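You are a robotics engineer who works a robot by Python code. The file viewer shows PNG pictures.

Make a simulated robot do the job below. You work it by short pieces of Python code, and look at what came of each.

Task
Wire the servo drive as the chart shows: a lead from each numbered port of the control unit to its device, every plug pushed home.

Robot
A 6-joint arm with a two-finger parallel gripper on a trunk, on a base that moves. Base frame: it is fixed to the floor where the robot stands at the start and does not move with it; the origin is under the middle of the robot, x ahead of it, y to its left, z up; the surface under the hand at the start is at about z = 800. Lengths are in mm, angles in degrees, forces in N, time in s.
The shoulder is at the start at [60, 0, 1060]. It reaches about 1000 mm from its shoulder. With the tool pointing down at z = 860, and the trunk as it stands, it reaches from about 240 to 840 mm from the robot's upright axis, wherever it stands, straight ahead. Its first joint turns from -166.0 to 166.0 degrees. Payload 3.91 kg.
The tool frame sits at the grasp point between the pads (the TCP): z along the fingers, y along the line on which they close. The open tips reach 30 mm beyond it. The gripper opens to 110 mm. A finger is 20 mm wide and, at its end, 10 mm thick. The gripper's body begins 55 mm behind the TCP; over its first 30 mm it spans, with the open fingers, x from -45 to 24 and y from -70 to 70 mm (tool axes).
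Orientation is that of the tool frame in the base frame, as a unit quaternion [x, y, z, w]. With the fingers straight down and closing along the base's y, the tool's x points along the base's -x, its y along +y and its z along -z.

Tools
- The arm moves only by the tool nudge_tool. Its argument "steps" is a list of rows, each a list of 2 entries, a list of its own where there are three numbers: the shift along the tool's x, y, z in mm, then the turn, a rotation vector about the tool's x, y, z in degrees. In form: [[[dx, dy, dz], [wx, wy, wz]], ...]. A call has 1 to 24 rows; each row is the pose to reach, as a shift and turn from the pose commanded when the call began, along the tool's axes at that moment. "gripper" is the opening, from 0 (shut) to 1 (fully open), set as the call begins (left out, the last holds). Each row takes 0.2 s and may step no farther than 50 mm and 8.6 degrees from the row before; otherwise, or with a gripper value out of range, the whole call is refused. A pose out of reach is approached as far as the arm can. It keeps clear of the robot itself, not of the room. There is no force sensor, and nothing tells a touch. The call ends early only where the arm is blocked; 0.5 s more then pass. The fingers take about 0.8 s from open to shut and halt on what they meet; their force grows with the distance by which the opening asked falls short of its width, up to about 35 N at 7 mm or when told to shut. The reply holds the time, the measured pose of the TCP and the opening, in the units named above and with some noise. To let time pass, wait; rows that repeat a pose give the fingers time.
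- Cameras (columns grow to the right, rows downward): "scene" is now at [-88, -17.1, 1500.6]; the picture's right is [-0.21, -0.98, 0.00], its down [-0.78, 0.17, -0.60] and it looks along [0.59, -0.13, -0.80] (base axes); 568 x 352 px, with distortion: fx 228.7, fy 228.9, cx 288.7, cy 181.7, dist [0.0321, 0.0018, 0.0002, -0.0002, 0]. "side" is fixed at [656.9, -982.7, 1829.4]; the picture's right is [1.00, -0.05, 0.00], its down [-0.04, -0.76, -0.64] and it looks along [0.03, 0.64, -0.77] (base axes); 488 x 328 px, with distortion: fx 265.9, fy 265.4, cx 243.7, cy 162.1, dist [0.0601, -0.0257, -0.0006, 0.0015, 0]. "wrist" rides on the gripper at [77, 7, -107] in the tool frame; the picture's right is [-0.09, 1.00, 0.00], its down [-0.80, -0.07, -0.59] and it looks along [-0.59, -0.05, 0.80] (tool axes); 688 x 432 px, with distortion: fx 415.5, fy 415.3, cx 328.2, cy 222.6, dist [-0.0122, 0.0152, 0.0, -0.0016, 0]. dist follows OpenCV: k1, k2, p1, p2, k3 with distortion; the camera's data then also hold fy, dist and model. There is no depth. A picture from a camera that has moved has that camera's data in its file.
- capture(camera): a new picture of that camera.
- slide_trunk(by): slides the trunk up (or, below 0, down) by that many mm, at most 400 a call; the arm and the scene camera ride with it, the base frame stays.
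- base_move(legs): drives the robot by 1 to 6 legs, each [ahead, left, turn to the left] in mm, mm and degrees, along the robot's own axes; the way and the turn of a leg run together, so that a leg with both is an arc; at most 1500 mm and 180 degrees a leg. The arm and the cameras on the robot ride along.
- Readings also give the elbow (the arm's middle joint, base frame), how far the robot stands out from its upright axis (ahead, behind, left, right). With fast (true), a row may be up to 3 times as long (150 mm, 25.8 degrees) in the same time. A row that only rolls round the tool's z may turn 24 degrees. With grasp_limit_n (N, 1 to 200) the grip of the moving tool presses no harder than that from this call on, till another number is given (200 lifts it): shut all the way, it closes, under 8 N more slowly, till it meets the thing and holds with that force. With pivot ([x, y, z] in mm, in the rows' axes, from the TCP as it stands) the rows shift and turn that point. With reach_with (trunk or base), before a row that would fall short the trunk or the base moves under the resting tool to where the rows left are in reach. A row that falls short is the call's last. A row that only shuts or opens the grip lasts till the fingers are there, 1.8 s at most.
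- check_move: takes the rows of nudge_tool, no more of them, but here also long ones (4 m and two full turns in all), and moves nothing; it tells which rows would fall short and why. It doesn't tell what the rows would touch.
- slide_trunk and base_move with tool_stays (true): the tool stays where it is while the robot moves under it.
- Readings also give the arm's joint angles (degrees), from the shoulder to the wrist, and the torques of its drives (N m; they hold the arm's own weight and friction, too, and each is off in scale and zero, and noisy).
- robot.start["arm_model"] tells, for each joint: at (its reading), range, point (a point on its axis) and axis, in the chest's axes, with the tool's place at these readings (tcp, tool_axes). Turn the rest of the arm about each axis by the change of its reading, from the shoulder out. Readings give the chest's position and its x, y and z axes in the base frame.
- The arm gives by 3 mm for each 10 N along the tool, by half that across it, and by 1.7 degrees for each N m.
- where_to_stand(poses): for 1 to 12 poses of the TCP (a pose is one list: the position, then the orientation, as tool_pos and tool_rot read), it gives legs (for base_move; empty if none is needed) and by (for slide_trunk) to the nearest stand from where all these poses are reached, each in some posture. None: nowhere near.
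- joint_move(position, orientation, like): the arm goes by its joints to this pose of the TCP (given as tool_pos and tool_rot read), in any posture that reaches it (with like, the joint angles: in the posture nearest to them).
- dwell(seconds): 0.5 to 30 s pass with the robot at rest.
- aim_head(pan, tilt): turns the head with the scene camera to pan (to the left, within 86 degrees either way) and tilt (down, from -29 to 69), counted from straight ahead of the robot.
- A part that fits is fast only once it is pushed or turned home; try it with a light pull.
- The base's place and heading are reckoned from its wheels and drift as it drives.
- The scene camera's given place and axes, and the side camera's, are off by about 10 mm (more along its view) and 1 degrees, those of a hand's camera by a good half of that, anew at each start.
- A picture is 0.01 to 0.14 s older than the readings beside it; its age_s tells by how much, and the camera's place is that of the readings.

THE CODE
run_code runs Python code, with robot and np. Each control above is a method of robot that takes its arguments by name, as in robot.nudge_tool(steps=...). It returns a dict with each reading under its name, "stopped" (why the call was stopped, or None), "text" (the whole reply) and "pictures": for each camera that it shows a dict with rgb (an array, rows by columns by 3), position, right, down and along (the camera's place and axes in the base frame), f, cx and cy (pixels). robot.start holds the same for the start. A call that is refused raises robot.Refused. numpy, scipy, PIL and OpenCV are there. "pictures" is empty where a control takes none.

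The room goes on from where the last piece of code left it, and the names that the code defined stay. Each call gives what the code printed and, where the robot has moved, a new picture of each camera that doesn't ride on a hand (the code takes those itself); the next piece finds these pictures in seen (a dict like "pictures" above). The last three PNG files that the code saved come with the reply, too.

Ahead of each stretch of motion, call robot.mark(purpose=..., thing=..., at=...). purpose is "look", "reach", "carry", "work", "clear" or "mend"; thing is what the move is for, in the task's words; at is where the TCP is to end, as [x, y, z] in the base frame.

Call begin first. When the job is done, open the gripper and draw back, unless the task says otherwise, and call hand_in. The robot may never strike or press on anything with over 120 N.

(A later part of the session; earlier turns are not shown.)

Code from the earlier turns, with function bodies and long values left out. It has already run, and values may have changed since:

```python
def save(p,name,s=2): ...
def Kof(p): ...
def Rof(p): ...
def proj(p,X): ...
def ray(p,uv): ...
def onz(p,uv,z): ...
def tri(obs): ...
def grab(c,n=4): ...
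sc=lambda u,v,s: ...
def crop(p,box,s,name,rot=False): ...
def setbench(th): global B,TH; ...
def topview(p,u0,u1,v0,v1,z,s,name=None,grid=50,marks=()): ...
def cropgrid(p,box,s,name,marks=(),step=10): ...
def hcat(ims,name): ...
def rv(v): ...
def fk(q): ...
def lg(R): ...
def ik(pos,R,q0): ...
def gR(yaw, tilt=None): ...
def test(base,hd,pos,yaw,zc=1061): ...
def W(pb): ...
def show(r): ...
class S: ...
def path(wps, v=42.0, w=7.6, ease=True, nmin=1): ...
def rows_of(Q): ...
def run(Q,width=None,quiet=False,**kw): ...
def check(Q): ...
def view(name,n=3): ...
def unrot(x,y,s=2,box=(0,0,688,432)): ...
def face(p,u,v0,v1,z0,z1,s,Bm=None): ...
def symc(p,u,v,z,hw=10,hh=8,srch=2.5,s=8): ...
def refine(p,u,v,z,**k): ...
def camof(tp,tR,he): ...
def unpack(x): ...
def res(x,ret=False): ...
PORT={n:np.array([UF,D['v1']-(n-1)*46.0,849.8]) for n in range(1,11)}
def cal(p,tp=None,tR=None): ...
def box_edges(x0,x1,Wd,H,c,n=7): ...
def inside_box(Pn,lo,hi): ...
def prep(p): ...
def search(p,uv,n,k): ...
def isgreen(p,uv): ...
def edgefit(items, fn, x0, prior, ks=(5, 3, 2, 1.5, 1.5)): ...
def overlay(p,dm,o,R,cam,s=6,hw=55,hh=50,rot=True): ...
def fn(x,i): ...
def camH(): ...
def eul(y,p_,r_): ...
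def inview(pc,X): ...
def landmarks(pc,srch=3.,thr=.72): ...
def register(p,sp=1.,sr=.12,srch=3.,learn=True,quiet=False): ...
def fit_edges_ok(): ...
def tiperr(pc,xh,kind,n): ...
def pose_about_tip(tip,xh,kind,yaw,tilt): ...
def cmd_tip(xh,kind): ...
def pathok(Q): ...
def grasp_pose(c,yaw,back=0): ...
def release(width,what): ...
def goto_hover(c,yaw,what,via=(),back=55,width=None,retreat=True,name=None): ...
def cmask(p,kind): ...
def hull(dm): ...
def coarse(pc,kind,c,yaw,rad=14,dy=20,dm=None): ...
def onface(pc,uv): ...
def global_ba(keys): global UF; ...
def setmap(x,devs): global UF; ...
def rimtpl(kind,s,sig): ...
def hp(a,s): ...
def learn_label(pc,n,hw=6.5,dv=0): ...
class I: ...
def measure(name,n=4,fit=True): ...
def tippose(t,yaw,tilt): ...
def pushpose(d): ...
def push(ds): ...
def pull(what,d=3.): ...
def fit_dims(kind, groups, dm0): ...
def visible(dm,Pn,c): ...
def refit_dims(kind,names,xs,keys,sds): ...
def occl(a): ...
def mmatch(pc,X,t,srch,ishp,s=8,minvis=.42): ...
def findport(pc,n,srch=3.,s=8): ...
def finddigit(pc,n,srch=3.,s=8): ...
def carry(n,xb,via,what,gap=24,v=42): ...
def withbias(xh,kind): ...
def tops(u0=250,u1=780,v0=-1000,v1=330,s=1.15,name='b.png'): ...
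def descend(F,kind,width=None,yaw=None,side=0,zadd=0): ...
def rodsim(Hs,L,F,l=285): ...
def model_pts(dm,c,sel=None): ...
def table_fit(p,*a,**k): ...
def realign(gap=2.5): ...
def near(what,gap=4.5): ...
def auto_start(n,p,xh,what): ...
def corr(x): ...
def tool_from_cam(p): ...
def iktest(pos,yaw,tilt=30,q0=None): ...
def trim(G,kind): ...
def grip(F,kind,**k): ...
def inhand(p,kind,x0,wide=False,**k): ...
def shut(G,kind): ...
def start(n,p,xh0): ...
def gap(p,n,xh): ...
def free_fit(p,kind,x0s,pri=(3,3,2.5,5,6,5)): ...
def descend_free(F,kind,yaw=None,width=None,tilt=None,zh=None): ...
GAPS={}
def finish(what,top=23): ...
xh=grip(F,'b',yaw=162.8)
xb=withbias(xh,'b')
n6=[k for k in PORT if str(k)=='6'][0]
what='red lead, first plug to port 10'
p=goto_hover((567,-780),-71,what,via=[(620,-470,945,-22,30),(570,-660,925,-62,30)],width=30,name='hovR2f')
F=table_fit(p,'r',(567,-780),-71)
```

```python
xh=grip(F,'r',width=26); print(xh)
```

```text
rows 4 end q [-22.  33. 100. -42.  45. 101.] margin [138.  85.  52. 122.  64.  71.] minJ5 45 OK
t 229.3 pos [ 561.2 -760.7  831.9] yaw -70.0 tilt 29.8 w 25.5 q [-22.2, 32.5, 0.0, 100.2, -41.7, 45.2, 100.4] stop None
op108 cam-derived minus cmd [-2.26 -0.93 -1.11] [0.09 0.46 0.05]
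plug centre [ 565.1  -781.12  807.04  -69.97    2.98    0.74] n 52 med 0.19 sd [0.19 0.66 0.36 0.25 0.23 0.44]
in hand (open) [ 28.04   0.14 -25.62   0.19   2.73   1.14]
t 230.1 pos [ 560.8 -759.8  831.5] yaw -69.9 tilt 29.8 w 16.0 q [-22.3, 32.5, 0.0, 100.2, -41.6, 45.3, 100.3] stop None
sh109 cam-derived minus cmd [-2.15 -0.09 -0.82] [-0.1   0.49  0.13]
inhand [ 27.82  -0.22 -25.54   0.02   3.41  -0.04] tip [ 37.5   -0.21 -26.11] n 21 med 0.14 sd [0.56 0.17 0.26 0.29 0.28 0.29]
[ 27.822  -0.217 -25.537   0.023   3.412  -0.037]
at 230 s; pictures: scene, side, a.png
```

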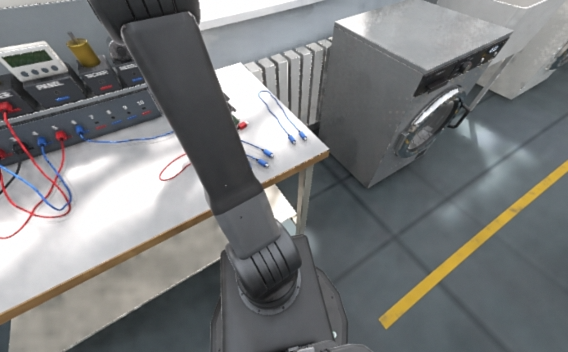

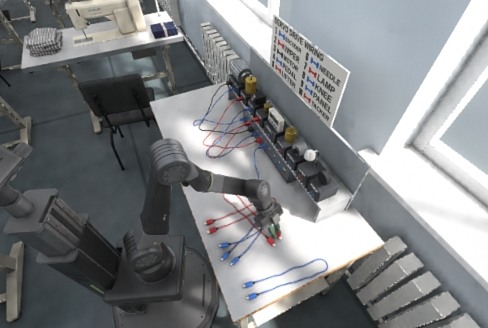

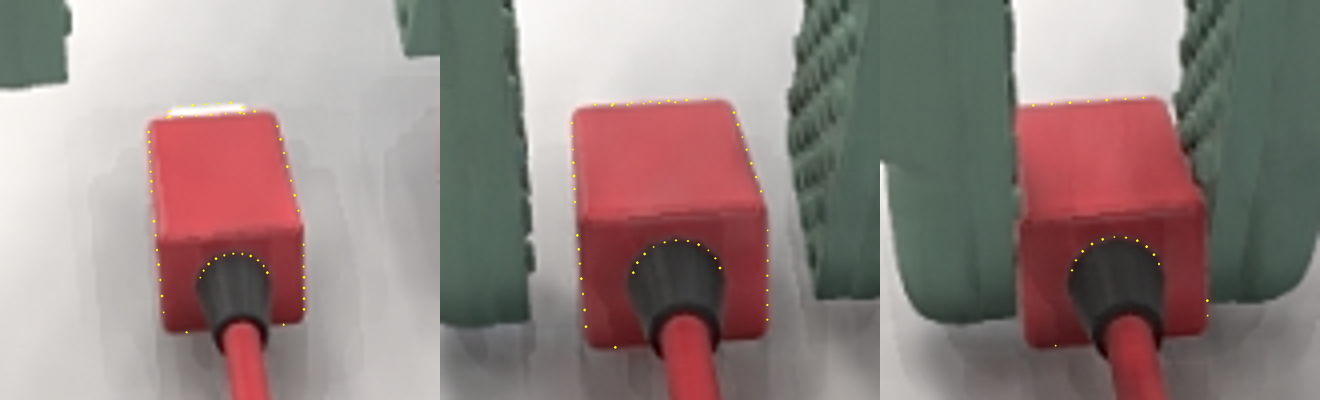

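```python
xb=withbias(xh,'r')
p=carry(10,xb,[(567,-745,872,-63,30),(600,-640,900,-28,30)],what)
auto_start(10,p,xh,what)
```

```text
rows 12 end q [-39.  34.  85. -16.  33.  29.] margin [123.  84.  53. 124.  68.  75.] minJ5 33 OK
t 233.1 pos [ 669.6 -531.3  875.9] yaw 0.3 tilt 29.5 w 16.0 q [-38.9, 33.5, 0.0, 85.1, -15.3, 33.8, 28.0] stop None
pre_10 cam-derived minus cmd [-1.46 -1.    0.79] [0.13 0.3  0.13]
reg [('7', 0.95), ('7d', 1.0), ('8', 0.94), ('8d', 1.0), ('9', 0.95), ('9d', 0.97), ('10', 0.94), ('10d', 0.98)] max res px 0.46 shift [ 0.3   1.1  -0.11] [-0.07  0.03  0.03]
inhand [ 27.6   -0.26 -25.41   0.02   3.3   -0.07] tip [ 37.28  -0.26 -25.97] n 21 med 0.11 sd [0.57 0.17 0.27 0.29 0.29 0.29]
tip - port [-25.53   1.18   0.6 ] roll,pitch,yaw [0.05 3.63 0.16] act-cmd [-1.16  0.1   0.68]
t 234.7 pos [ 689.8 -533.2  872.7] yaw 0.2 tilt 33.7 w 16.0 q [-38.2, 35.2, 0.0, 85.0, -19.2, 28.5, 31.2] stop None
near_10 cam-derived minus cmd [-1.41 -1.2  -0.02] [0.13 0.02 0.18]
reg [('7', 0.96), ('7d', 1.0), ('8', 0.93), ('8d', 0.99), ('9', 0.93), ('9d', 0.96), ('10d', 0.97)] max res px 0.50 shift [-0.34  0.63 -0.64] [ 0.01  0.05 -0.01]
inhand [ 27.4   -0.22 -25.24  -0.01   3.26  -0.09] tip [ 37.08  -0.23 -25.79] n 21 med 0.16 sd [0.57 0.17 0.27 0.29 0.29 0.29]
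tip - port [-4.38 -0.55 -0.62] roll,pitch,yaw [ 0.14 -0.26  0.1 ] act-cmd [-1.75 -0.57 -0.66]
torq [-0.5, -20.76, 0.24, -7.91, -1.09, -0.5, -0.01]
tip - port [-4.59 -0.51 -0.46] roll,pitch,yaw [ 0.14 -0.3   0.1 ] act-cmd [-1.75 -0.57 -0.66]
t 235.9 pos [ 700.  -532.6  872.1] yaw 0.2 tilt 33.4 w 16.0 q [-37.9, 36.6, 0.0, 82.4, -17.9, 29.9, 29.6] stop None
push_10_11 cam-derived minus cmd [-6.79 -1.12  0.95] [0.15 0.58 0.23]
reg [('7', 0.96), ('7d', 1.0), ('8', 0.94), ('8d', 0.99), ('9', 0.93), ('9d', 0.96), ('10d', 0.95)] max res px 0.63 shift [ 0.36  0.14 -0.34] [ 0.01  0.06 -0.05]
inhand [ 27.1   -0.22 -25.16  -0.03   3.37  -0.11] tip [ 36.78  -0.23 -25.73] n 21 med 0.23 sd [0.57 0.17 0.27 0.29 0.29 0.29]
tip - port [ 6.09 -0.21 -0.09] roll,pitch,yaw [ 0.16 -0.16  0.1 ] act-cmd [-6.43 -0.98  0.61]
torq [0.59, -19.99, 0.18, -11.77, -1.51, -2.07, -0.12]
at 236 s; pictures: scene, side, b.png, a.png
```

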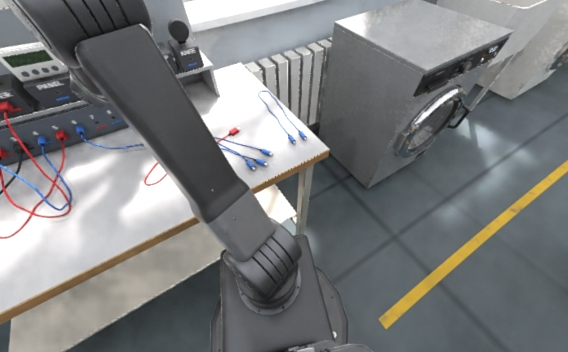

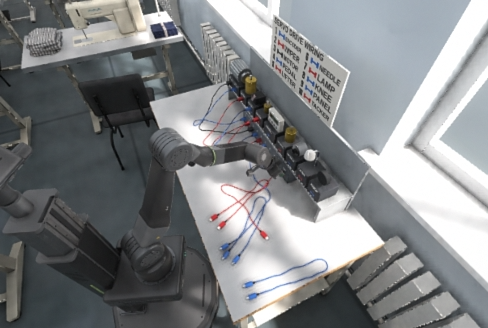

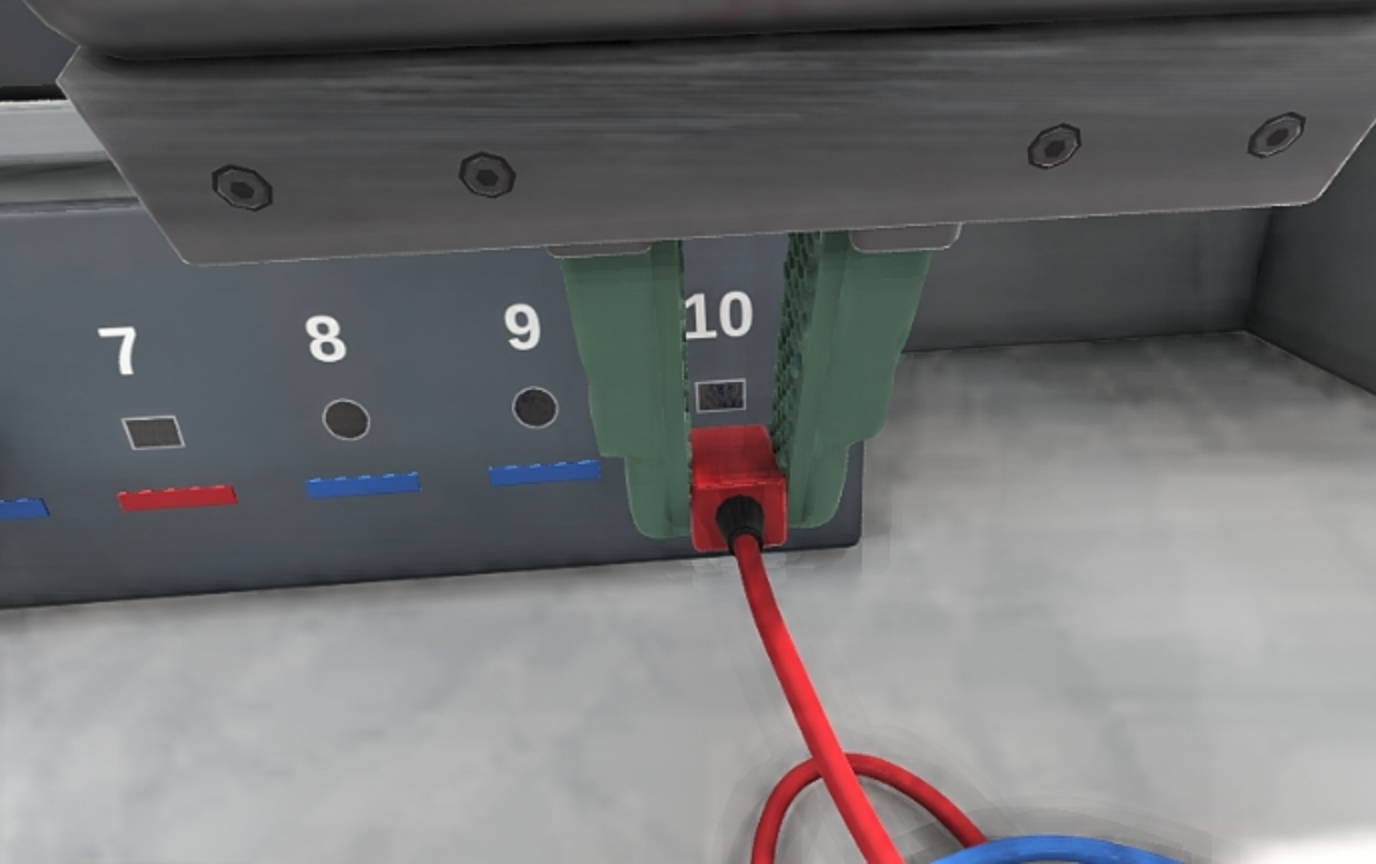

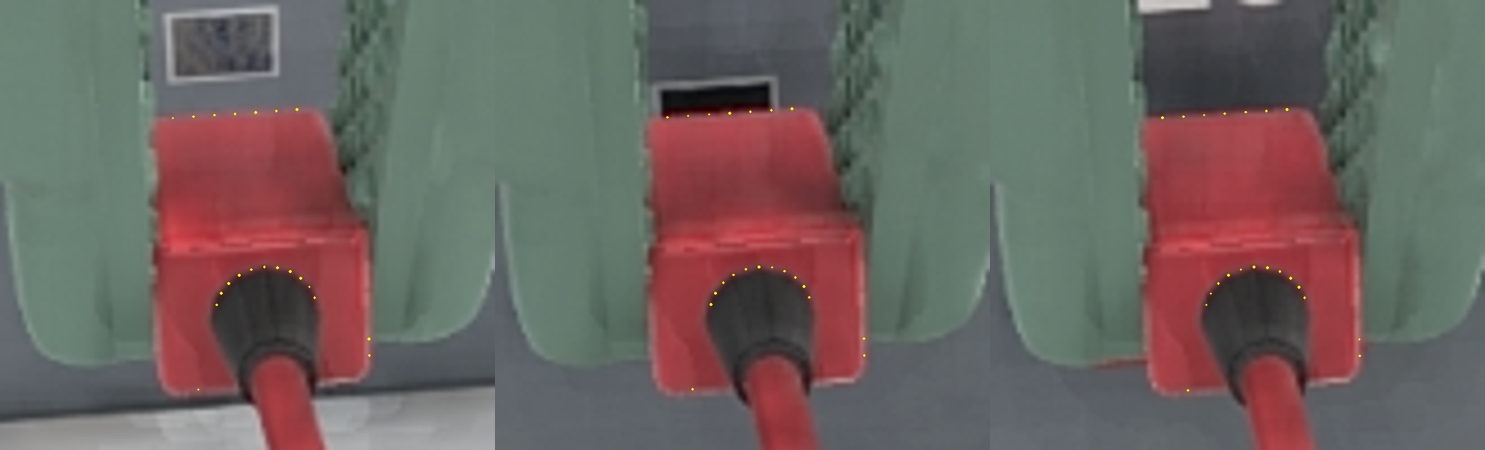

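```python
finish(what,top=22); tops(v0=-1000,v1=-200,s=1.6)
```

```text
t 236.7 pos [ 705.4 -532.7  873. ] yaw -0.1 tilt 33.5 w 16.0 q [-37.9, 37.4, 0.0, 81.3, -18.3, 30.4, 29.9] stop None
push_10_22 cam-derived minus cmd [-12.17  -1.76   2.36] [-0.05  1.47 -0.07]
reg [('7', 0.96), ('8', 0.93), ('8d', 0.99), ('9', 0.93), ('9d', 0.95), ('10d', 0.96)] max res px 0.24 shift [-0.5   0.78 -0.16] [-0.    0.02  0.01]
inhand [ 27.12  -0.21 -25.14  -0.03   3.33  -0.12] tip [ 36.81  -0.22 -25.71] n 21 med 0.12 sd [0.57 0.17 0.27 0.29 0.29 0.29]
tip - port [10.49 -0.27 -0.12] roll,pitch,yaw [-0.05 -0.09 -0.13] act-cmd [-12.68  -0.98   2.2 ]
torq [1.45, -19.45, 0.28, -17.66, -2.62, -4.76, -0.13]
GAP before 3.83 after -0.56
t 237.8 pos [ 705.3 -533.1  873. ] yaw 0.6 tilt 33.3 w 16.0 q [-37.8, 36.7, 0.0, 82.1, -17.7, 30.0, 29.2] stop None
pull_10 cam-derived minus cmd [ 1.71 -1.54 -0.67] [ 0.02 -0.25  0.37]
reg [('7', 0.96), ('8', 0.93), ('8d', 0.99), ('9', 0.92), ('9d', 0.95), ('10d', 0.95)] max res px 0.24 shift [-0.42  0.85 -0.08] [0.02 0.02 0.02]
inhand [ 27.11  -0.22 -25.17  -0.03   3.35  -0.12] tip [ 36.79  -0.23 -25.73] n 21 med 0.15 sd [0.57 0.17 0.27 0.29 0.29 0.29]
tip - port [10.16 -0.28  0.01] roll,pitch,yaw [ 0.04 -0.3   0.31] act-cmd [ 1.29 -0.68 -0.74]
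torq [-0.27, -21.37, 0.39, -5.13, -0.63, 0.72, 0.07]
PULL moved -0.33
GAP pulled -0.40
at 238 s; pictures: scene, side, a.png, b.png
```

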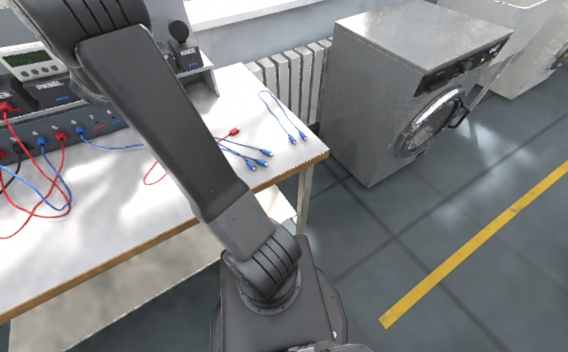

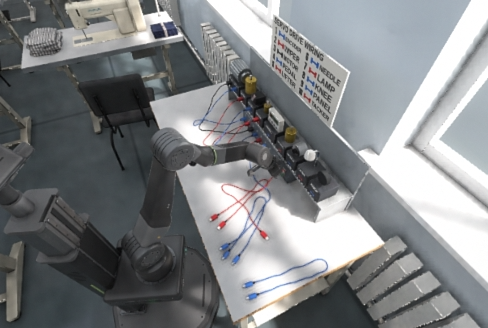

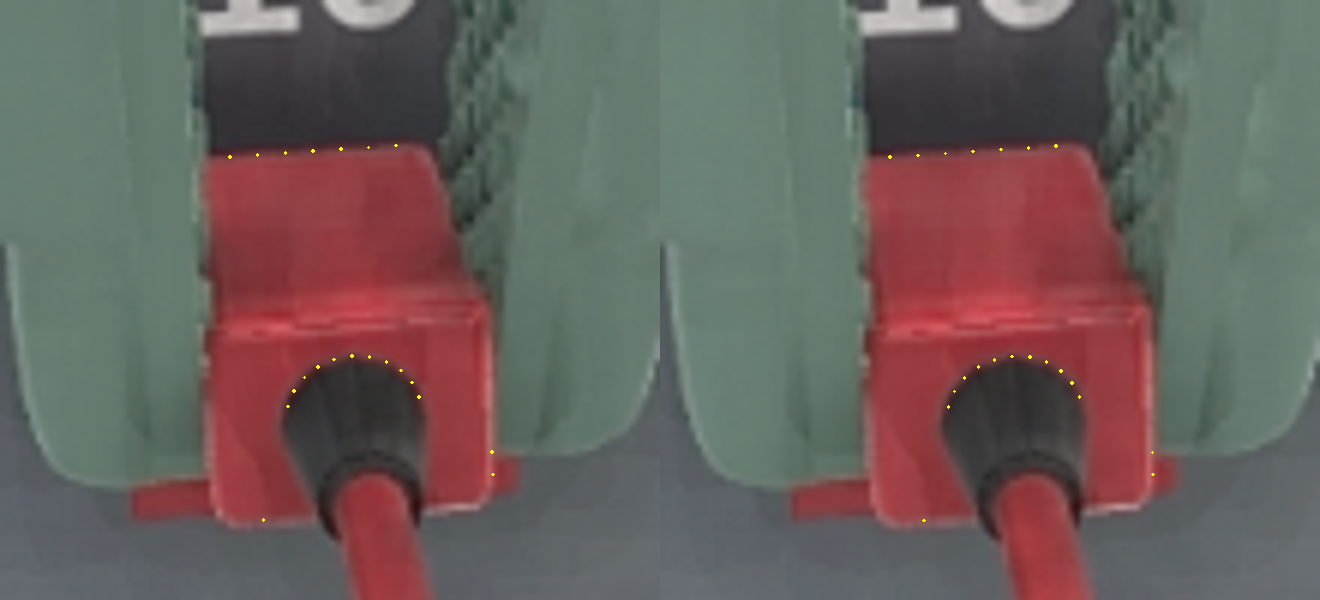

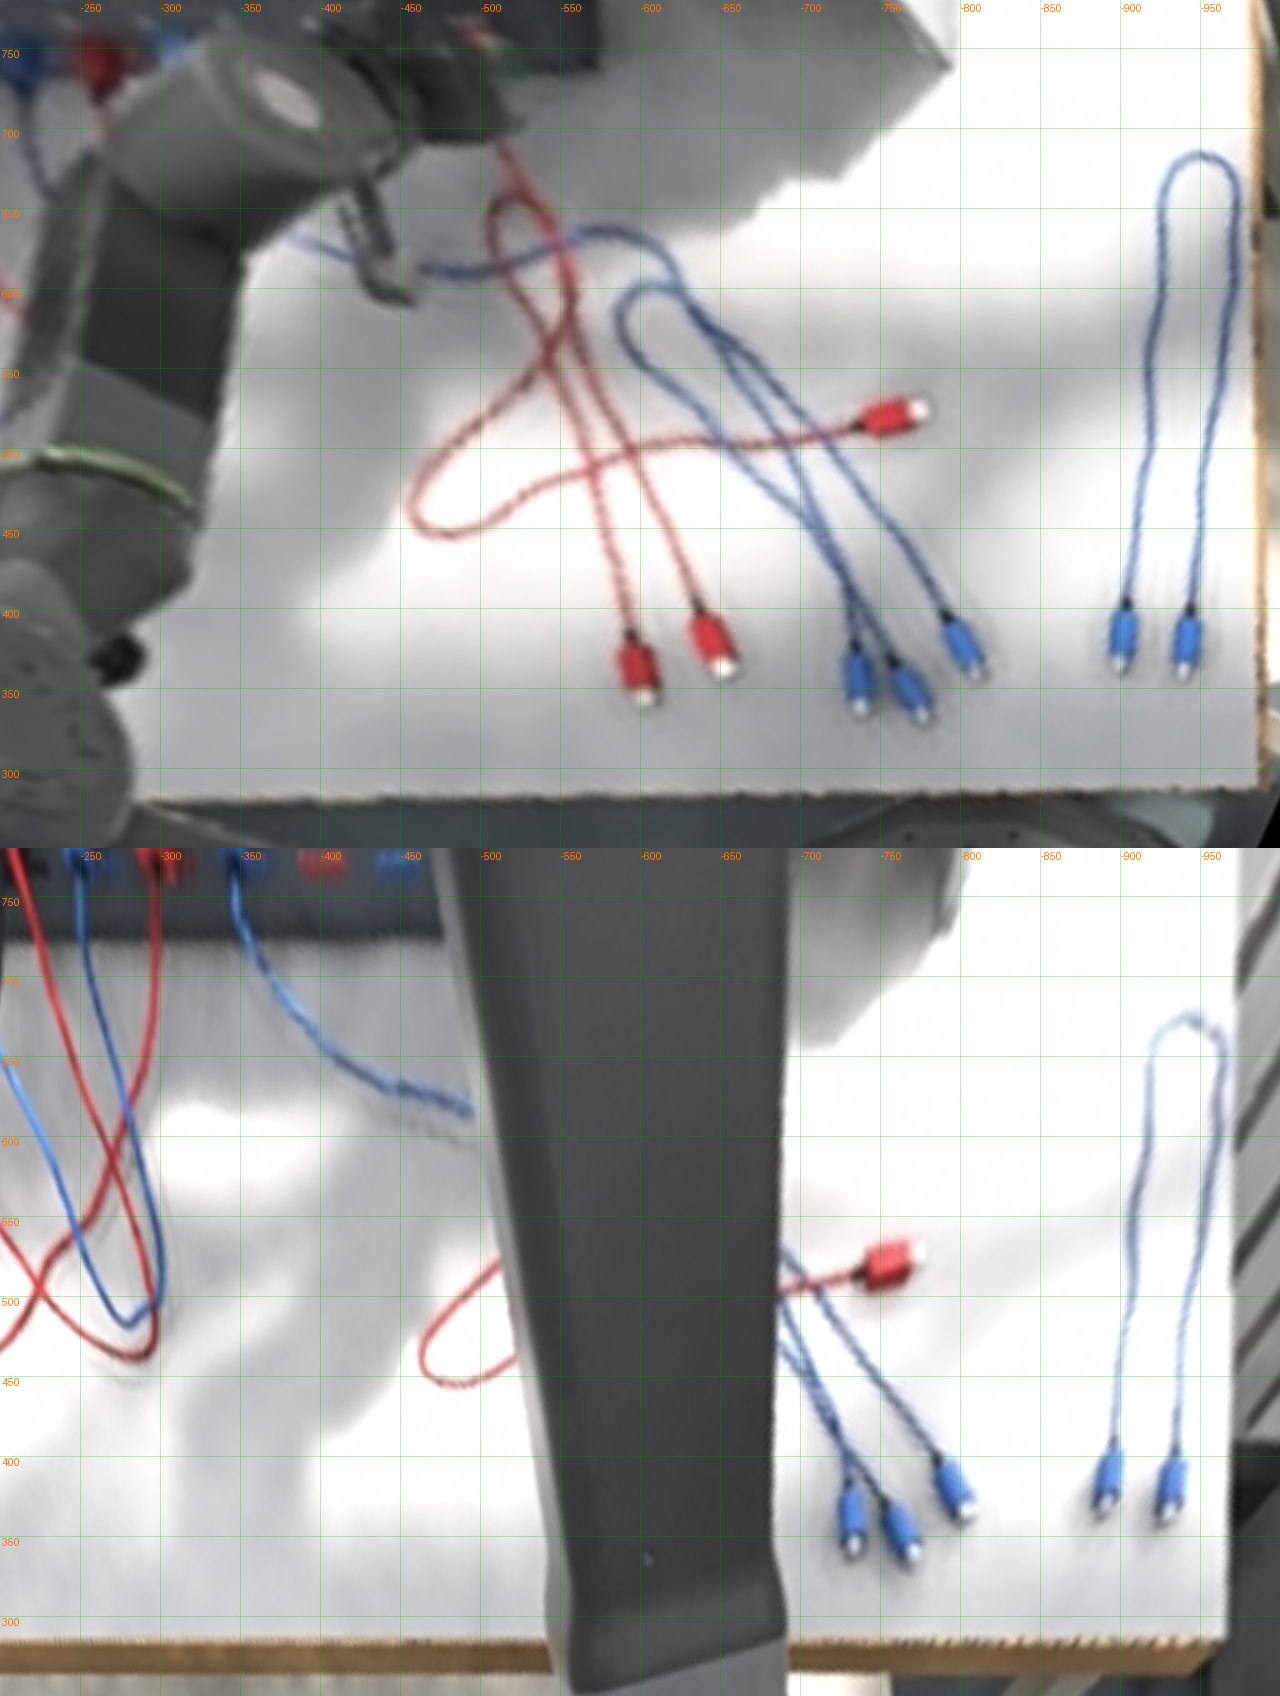

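```python
for yy in (180,181,182,183):
    print(yy,np.round(iktest(grasp_pose((366,-598),yy),yy,30)[0],1),np.round(iktest(grasp_pose((366,-598),yy,55),yy,30)[0],1))
release(24,what)
what='red lead, first plug to port 7'
p=goto_hover((366,-598),180.5,what,via=[(600,-555,955,55,30),(470,-590,930,145,30)],width=29,name='hovR3l')
F=table_fit(p,'r',(366,-598),191); F['im'].save('a.png'); crop(p,(0,0,688,432),2,'b.png',True)
```

```text
180 [ -35.    27.1  100.5    6.8   81.8 -169.2] [ -34.1   25.5   93.     6.3   90.9 -168.8]
181 [ -35.3   27.1  100.6    6.5   81.8 -169.7] [ -34.5   25.5   93.     6.    90.9 -169.4]
182 [ -35.6   27.1  100.6    6.1   81.8 -170.3] [ -34.8   25.5   93.1    5.7   91.  -170. ]
183 [ -35.8   27.1  100.6    5.8   81.8 -170.9] [ -35.1   25.5   93.1    5.4   91.  -170.6]
rows 27 end q [ -34.   26.   93.    6.   91. -169.] margin [125.  83.  59. 133.  18.   3.] minJ5 34 OK
t 242.3 pos [ 548.9 -562.2  949.7] yaw 90.4 tilt 30.4 w 28.9 q [-22.8, 25.0, 0.0, 76.5, 30.9, 79.6, -94.7] stop None
t 245.3 pos [ 406.6 -592.9  879.9] yaw -179.2 tilt 30.5 w 28.9 q [-34.0, 25.5, 0.0, 93.1, 6.2, 91.2, -169.6] stop None
hovR3l cam-derived minus cmd [-0.95 -2.67 -0.02] [0.22 0.44 0.14]
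plug centre [ 363.26 -597.63  806.28  192.45   -0.27    0.1 ] n 58 med 0.11 sd [0.6  0.06 0.42 0.26 0.28 0.53]
at 245 s; pictures: scene, side, a.png, b.png
```

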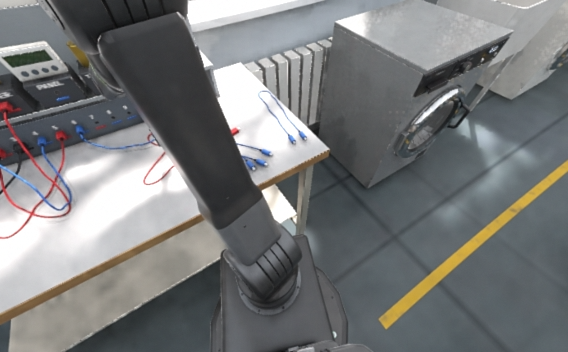

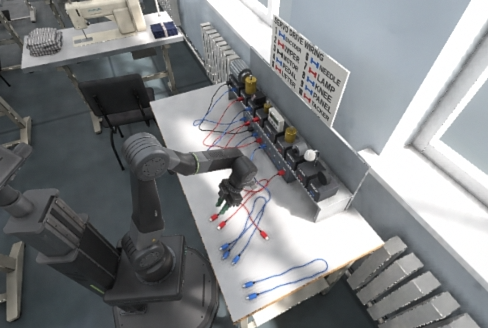

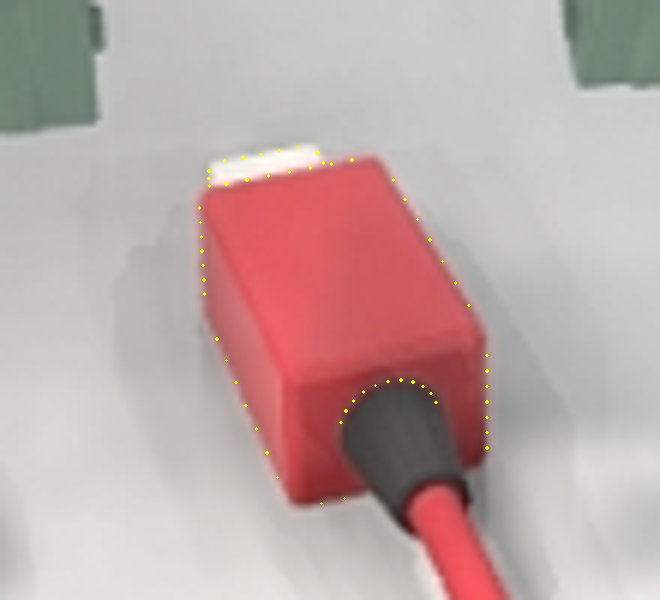

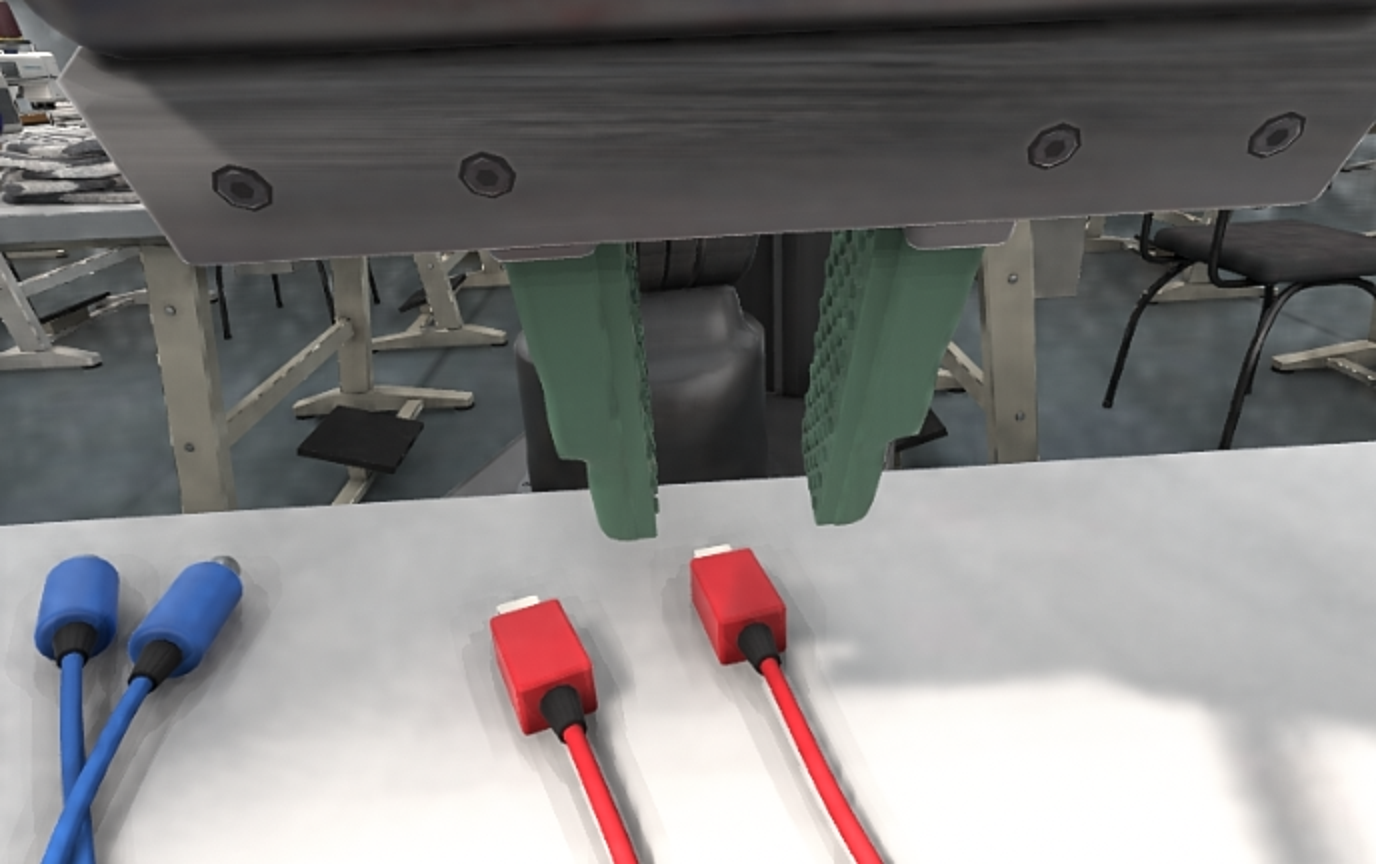

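```python
xh=grip(F,'r',yaw=182.0); print(xh)
```

```text
rows 4 end q [ -36.   27.  101.    6.   81. -170.] margin [128.  91.  51. 158.  26.   2.] minJ5 81 OK
t 246.5 pos [ 375.8 -588.9  831. ] yaw -177.6 tilt 30.4 w 28.9 q [-35.6, 27.1, 0.0, 100.8, 6.3, 82.0, -170.5] stop None
op116 cam-derived minus cmd [-1.44 -1.44 -0.58] [0.12 0.66 0.19]
plug centre [ 362.64 -597.14  805.93  192.89   -0.01   -0.03] n 55 med 0.23 sd [0.54 0.04 0.28 0.25 0.25 0.5 ]
in hand (open) [ 26.77   2.86 -26.25  10.7    0.63   0.18]
t 247.9 pos [ 375.7 -590.1  832.1] yaw -177.5 tilt 30.3 w 15.9 q [-35.8, 27.0, 0.0, 100.9, 6.0, 81.8, -170.2] stop None
sh117 cam-derived minus cmd [-0.8  -2.2   0.37] [-0.23  0.2   0.24]
inhand [ 26.62  -0.15 -26.29   0.02   0.83  -0.03] tip [ 36.32  -0.15 -26.43] n 21 med 0.07 sd [0.55 0.17 0.26 0.29 0.3  0.29]
[ 26.617  -0.149 -26.294   0.02    0.829  -0.026]
at 248 s; pictures: scene, side, a.png
```

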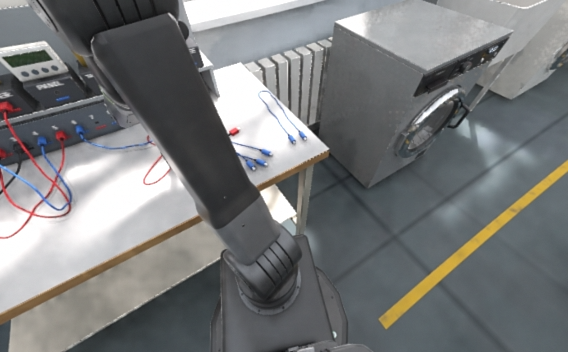

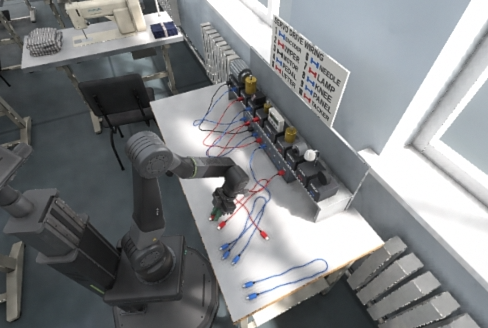

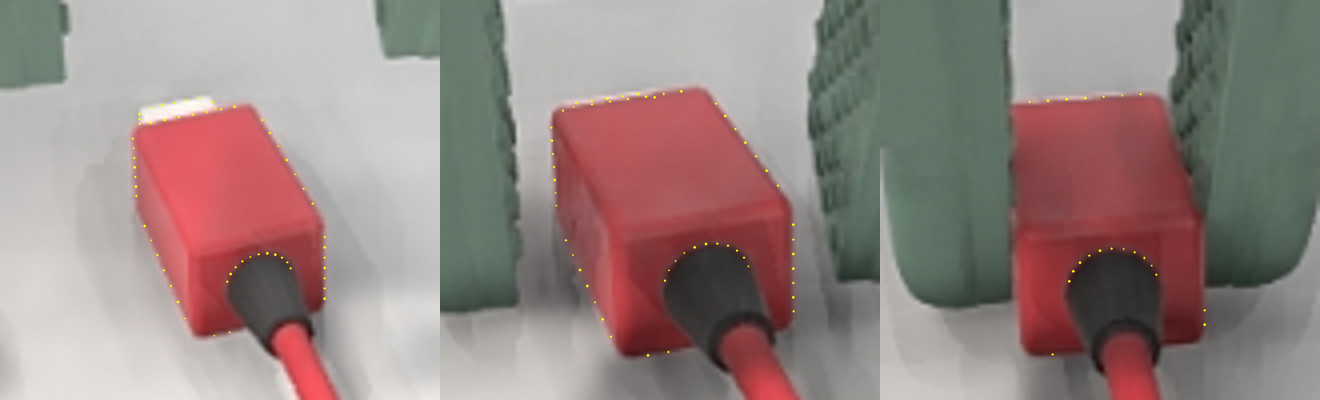

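```python
xb=withbias(xh,'r')
p=carry(7,xb,[(388,-585,872,174,30),(470,-480,905,100,30),(590,-418,905,22,30)],what)
auto_start(7,p,xh,what)
```

```text
rows 26 end q [-52.  39.  78. -24.  39.  46.] margin [110.  79.  53. 132.  26.   5.] minJ5 34 OK
t 251.0 pos [ 484.7 -461.9  904.9] yaw 88.0 tilt 30.3 w 15.9 q [-37.0, 20.0, 0.0, 91.0, 32.6, 63.2, -85.7] stop None
t 254.2 pos [ 672.3 -393.3  876.9] yaw 0.1 tilt 29.6 w 15.9 q [-52.2, 38.6, 0.0, 77.7, -23.0, 39.7, 45.6] stop None
pre_7 cam-derived minus cmd [ 0.21 -0.67  1.07] [0.34 0.28 0.11]
reg [('4d', 0.99), ('5d', 0.99), ('6d', 0.99), ('7', 0.94), ('7d', 0.99), ('8', 0.93), ('9', 0.92), ('9d', 0.97), ('10d', 0.98)] max res px 0.27 shift [-0.35  0.57 -0.85] [-0.09  0.01 -0.09]
inhand [ 26.24  -0.25 -26.37   0.03   0.94  -0.07] tip [ 35.94  -0.25 -26.53] n 21 med 0.11 sd [0.55 0.17 0.26 0.29 0.3  0.29]
tip - port [-24.66   0.94  -0.06] roll,pitch,yaw [0.26 1.23 0.02] act-cmd [-0.15 -0.09  0.22]
t 255.7 pos [ 692.3 -395.5  876.3] yaw 0.2 tilt 31.1 w 15.9 q [-51.3, 40.4, 0.0, 75.5, -23.9, 38.8, 45.3] stop None
near_7 cam-derived minus cmd [-0.53 -0.89  0.48] [0.23 0.15 0.08]
reg [('4d', 0.99), ('5d', 0.99), ('6d', 0.99), ('7d', 0.98), ('8', 0.93), ('8d', 0.99), ('9', 0.92), ('9d', 0.97), ('10d', 0.98)] max res px 0.11 shift [-0.91  0.23 -0.59] [-0.11  0.01 -0.01]
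inhand [ 26.02  -0.21 -26.27   0.02   0.99  -0.11] tip [ 35.72  -0.21 -26.44] n 21 med 0.13 sd [0.55 0.17 0.26 0.29 0.3  0.29]
tip - port [-4.42 -0.66 -0.02] roll,pitch,yaw [ 0.13 -0.13  0.06] act-cmd [-1.43 -0.66 -0.11]
torq [-0.43, -23.39, 0.26, -8.49, -1.04, -0.36, -0.04]
tip - port [-4.65 -0.62  0.06] roll,pitch,yaw [ 0.13 -0.08  0.06] act-cmd [-1.43 -0.66 -0.11]
t 256.9 pos [ 702.8 -394.1  874.2] yaw 0.2 tilt 31.1 w 15.9 q [-50.9, 41.8, 0.0, 73.1, -23.5, 39.9, 44.4] stop None
push_7_11 cam-derived minus cmd [-5.75 -1.35  0.84] [ 0.04  0.8  -0.07]
reg [('5d', 0.99), ('6d', 0.99), ('7d', 0.98), ('8', 0.93), ('8d', 0.99), ('9', 0.93), ('9d', 0.95)] max res px 0.10 shift [-0.77  0.45  0.4 ] [-0.12  0.   -0.  ]
inhand [ 25.82  -0.19 -26.15   0.01   0.86  -0.16] tip [ 35.52  -0.18 -26.29] n 21 med 0.10 sd [0.55 0.17 0.26 0.29 0.3  0.29]
tip - port [ 5.62 -0.24 -0.04] roll,pitch,yaw [-0.08 -0.08 -0.08] act-cmd [-6.52 -0.9   1.24]
torq [0.83, -21.85, 0.25, -12.12, -1.76, -2.34, -0.12]
at 257 s; pictures: scene, side, b.png, a.png
```

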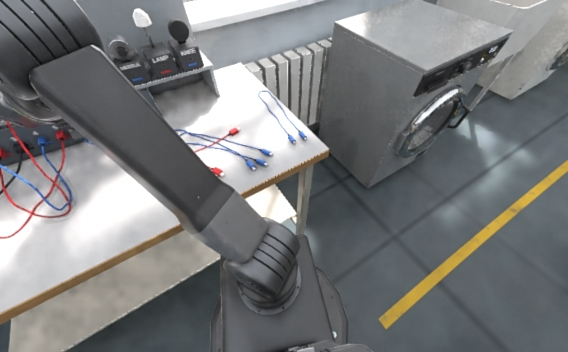

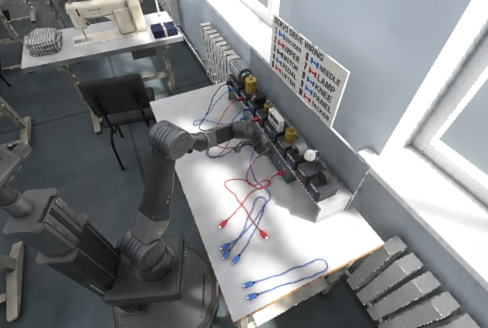

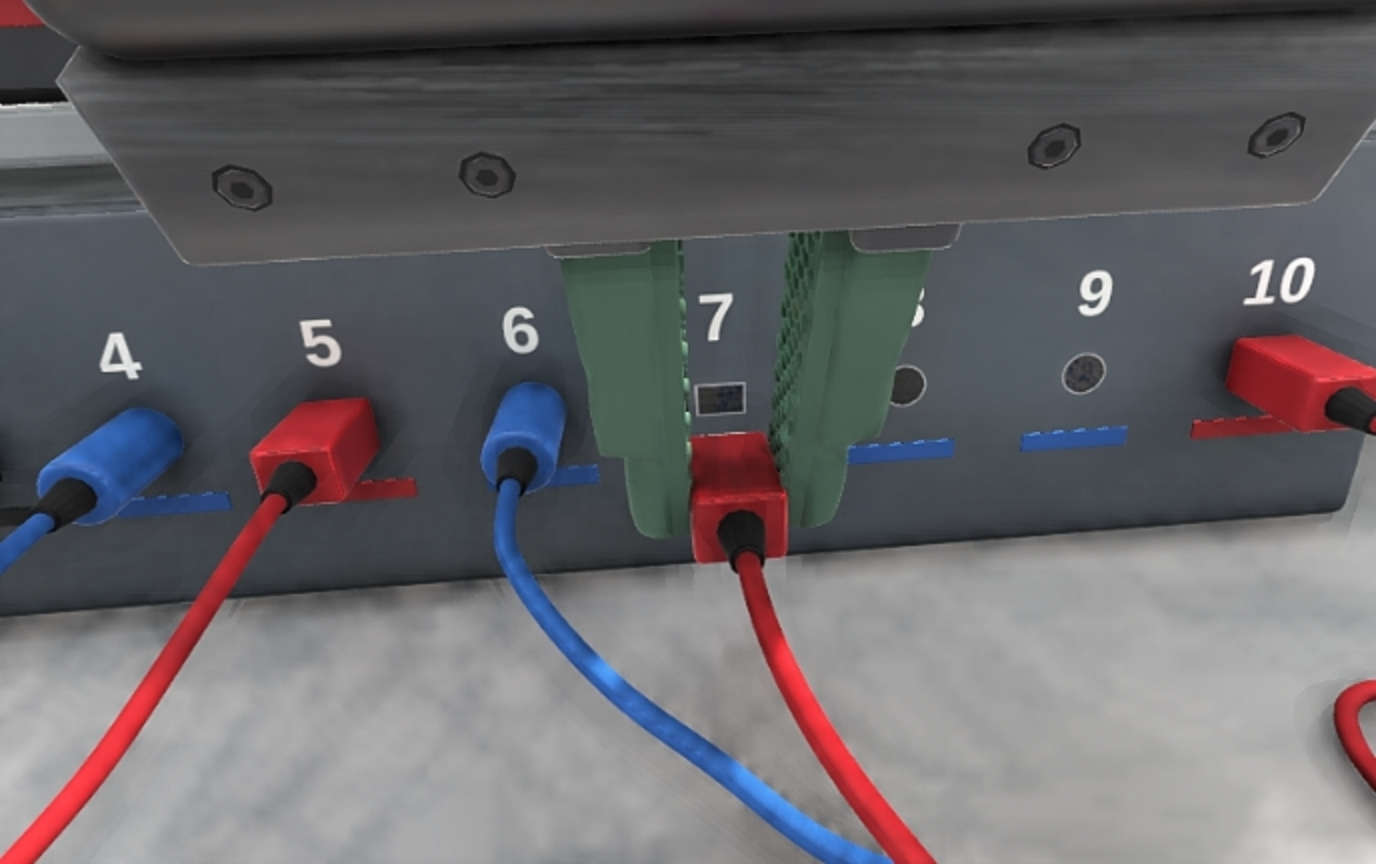

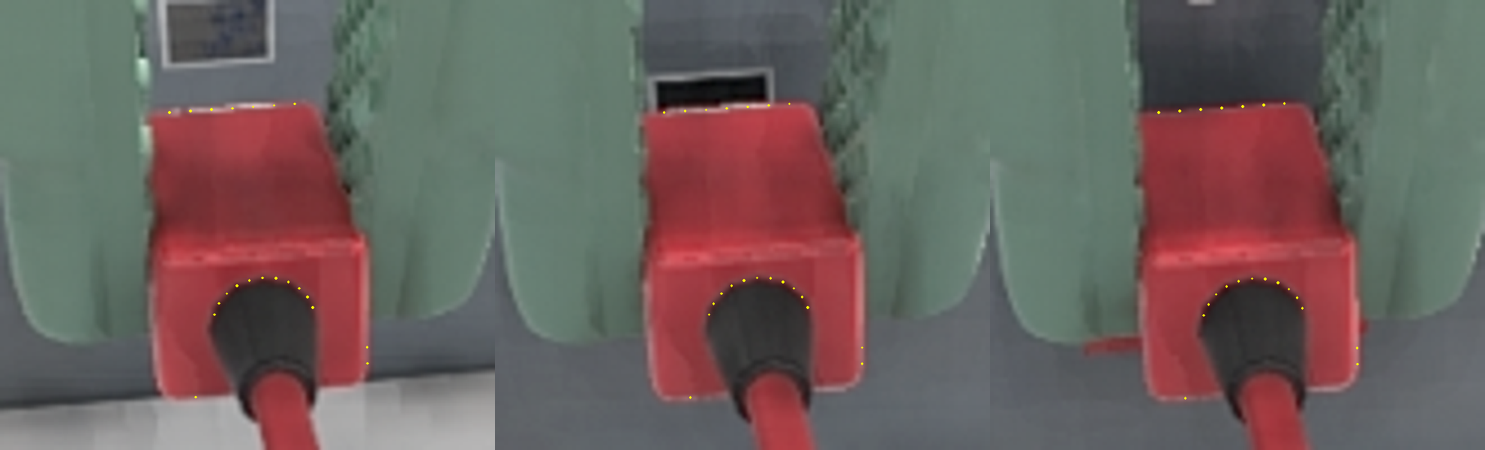

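```python
finish(what,top=22); tops(v0=-1000,v1=-200,s=1.6)
```

```text
t 257.7 pos [ 706.3 -394.2  875.4] yaw -0.2 tilt 31.3 w 15.9 q [-50.6, 42.5, 0.0, 72.0, -23.3, 40.2, 44.2] stop None
push_7_22 cam-derived minus cmd [-12.42  -1.73   2.96] [-0.15  1.46 -0.36]
reg [('5d', 0.98), ('6d', 0.99), ('7d', 0.97), ('8', 0.94), ('8d', 0.99), ('9', 0.93), ('9d', 0.96)] max res px 0.09 shift [-0.41  0.85 -0.25] [0.05 0.   0.  ]
inhand [ 25.83  -0.12 -26.2    0.02   0.96  -0.16] tip [ 35.53  -0.11 -26.36] n 21 med 0.10 sd [0.55 0.17 0.26 0.29 0.3  0.29]
tip - port [10.01 -0.22 -0.03] roll,pitch,yaw [-0.11 -0.19 -0.36] act-cmd [-12.83  -0.88   2.72]
torq [4.5, -20.09, 0.33, -16.05, -2.98, -4.35, -0.09]
GAP before 3.97 after -0.31
t 258.7 pos [ 705.5 -395.   875. ] yaw 0.1 tilt 31.6 w 15.9 q [-50.8, 41.6, 0.0, 73.4, -23.7, 39.1, 44.5] stop None
pull_7 cam-derived minus cmd [ 1.71 -1.74 -0.07] [ 0.31 -0.42  0.07]
reg [('5d', 0.99), ('6d', 0.99), ('7d', 0.97), ('8', 0.93), ('8d', 0.99), ('9', 0.91), ('9d', 0.96)] max res px 0.11 shift [-0.87  0.94 -0.36] [-0.09  0.01 -0.  ]
inhand [ 25.83  -0.1  -26.16   0.01   0.87  -0.16] tip [ 35.53  -0.1  -26.31] n 21 med 0.09 sd [0.55 0.17 0.26 0.29 0.3  0.29]
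tip - port [ 9.04 -0.32  0.02] roll,pitch,yaw [ 0.22 -0.56  0.05] act-cmd [ 0.83 -0.8  -0.42]
torq [-1.75, -23.9, 0.28, -4.94, -0.32, 0.98, 0.0]
PULL moved -0.98
GAP pulled 0.68
Traceback (most recent call last):
  File "code95", line 1, in <module>
    finish(what,top=22); tops(v0=-1000,v1=-200,s=1.6)
    ~~~~~~^^^^^^^^^^^^^
  File "code77", line 8, in finish
    if d<-.7: raise RuntimeError('came out')
              ^^^^^^^^^^^^^^^^^^^^^^^^^^^^^^
RuntimeError: came out
at 259 s; pictures: scene, side, a.png
```

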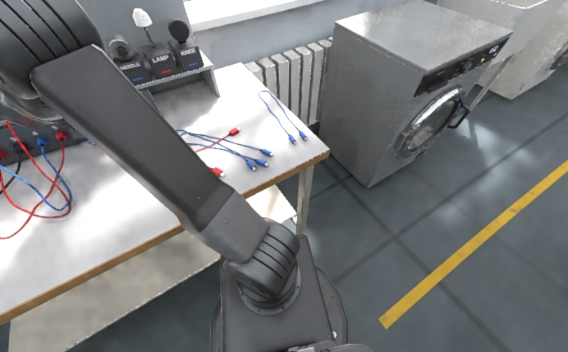

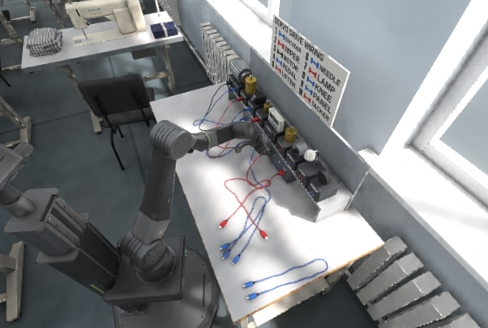

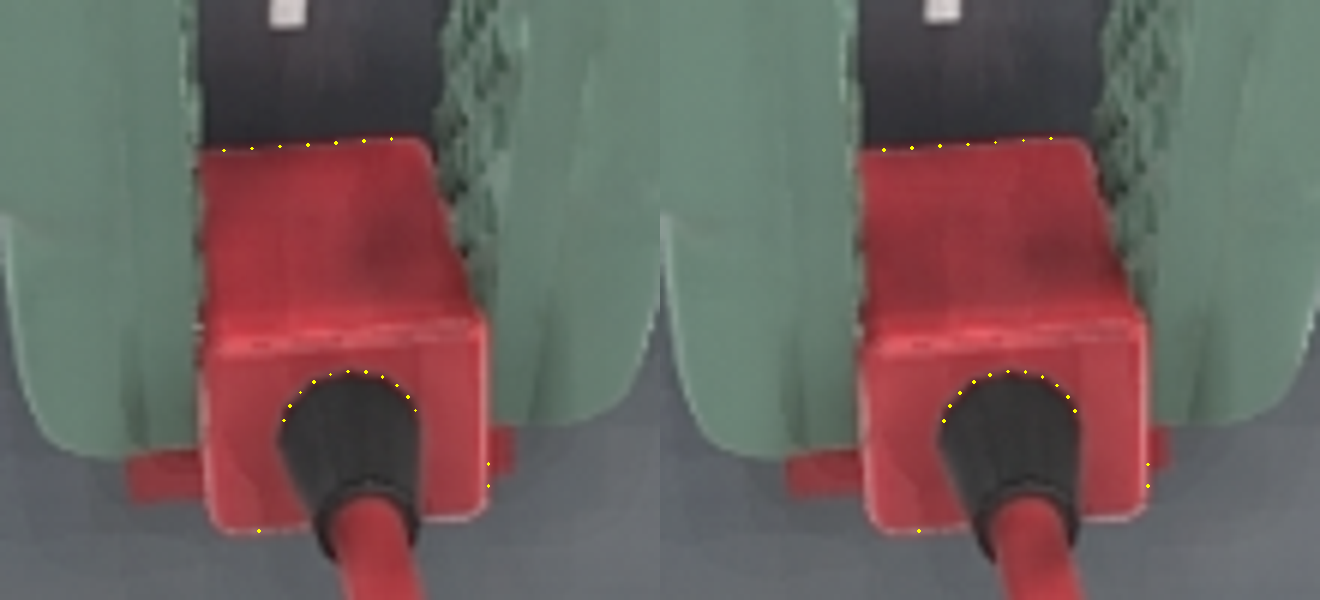

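```python
robot.mark(purpose='work',thing=what,at=W(S.p+[5,0,0]))
push([12,18,22,25]); g1=gap(I.p,I.n,I.last); print('gap',g1); I.im.save('a.png')
```

```text
t 259.6 pos [ 705.7 -395.   875.5] yaw 0.0 tilt 31.4 w 15.9 q [-50.6, 42.6, 0.0, 71.9, -23.5, 40.1, 44.1] stop None
push_7_25 cam-derived minus cmd [-15.76  -1.99   4.34] [-0.21  1.68 -0.16]
reg [('5d', 0.99), ('6d', 0.99), ('7d', 0.98), ('8', 0.94), ('8d', 0.99), ('9', 0.93), ('9d', 0.96)] max res px 0.08 shift [ 0.02  1.02 -1.  ] [ 0.    0.01 -0.  ]
inhand [ 25.83  -0.09 -26.15   0.     0.85  -0.15] tip [ 35.53  -0.09 -26.3 ] n 21 med 0.07 sd [0.55 0.17 0.26 0.29 0.3  0.29]
tip - port [10.01 -0.15 -0.05] roll,pitch,yaw [-0.21 -0.33 -0.17] act-cmd [-15.74  -0.97   3.33]
torq [4.41, -18.81, 0.22, -16.44, -3.07, -4.83, -0.12]
gap -0.29170282095890343
at 260 s; pictures: scene, side, a.png
```

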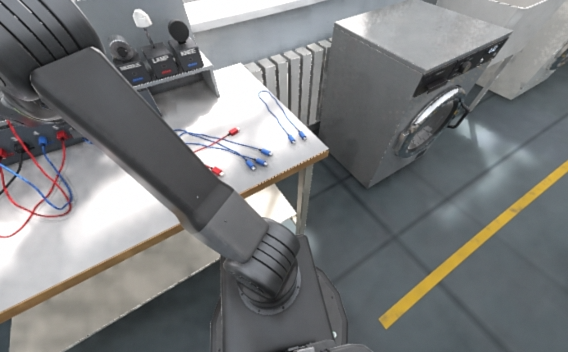

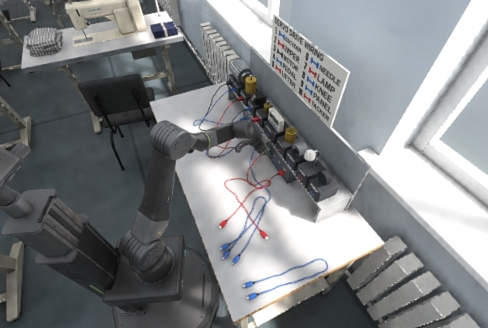

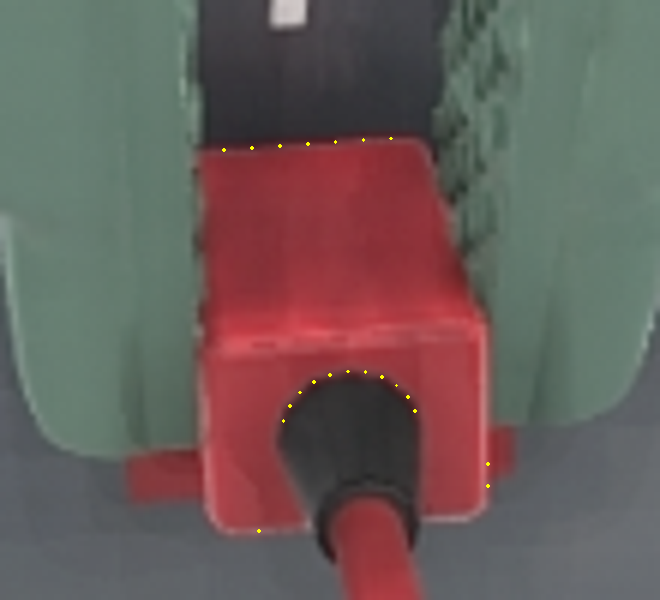

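```python
d=pull(what,d=2.6); g2=gap(I.p,I.n,I.last); print(d,g2); GAPS[7]=(g1,g2); tops(v0=-1000,v1=-200,s=1.6)
```

```text
t 260.5 pos [ 705.7 -395.4  875.7] yaw 0.3 tilt 31.2 w 15.9 q [-50.6, 41.8, 0.0, 72.8, -22.8, 39.7, 43.7] stop None
pull_7 cam-derived minus cmd [ 1.3  -1.3  -0.14] [0.44 0.13 0.02]
reg [('5d', 0.99), ('6d', 0.99), ('7d', 0.97), ('8', 0.94), ('8d', 0.99), ('9', 0.92), ('9d', 0.96)] max res px 0.11 shift [-0.27  0.57  0.03] [-0.07 -0.   -0.02]
inhand [ 25.84  -0.1  -26.17   0.     0.85  -0.15] tip [ 35.54  -0.09 -26.31] n 21 med 0.05 sd [0.55 0.17 0.26 0.29 0.3  0.29]
tip - port [ 9.89 -0.15 -0.02] roll,pitch,yaw [ 0.37 -0.03 -0.01] act-cmd [ 1.03 -0.73 -0.11]
torq [-0.22, -23.36, 0.32, -5.76, -0.68, 0.48, 0.02]
PULL moved -0.12
-0.12492392990441203 -0.31691285669137415
at 260 s; pictures: scene, side, b.png
```

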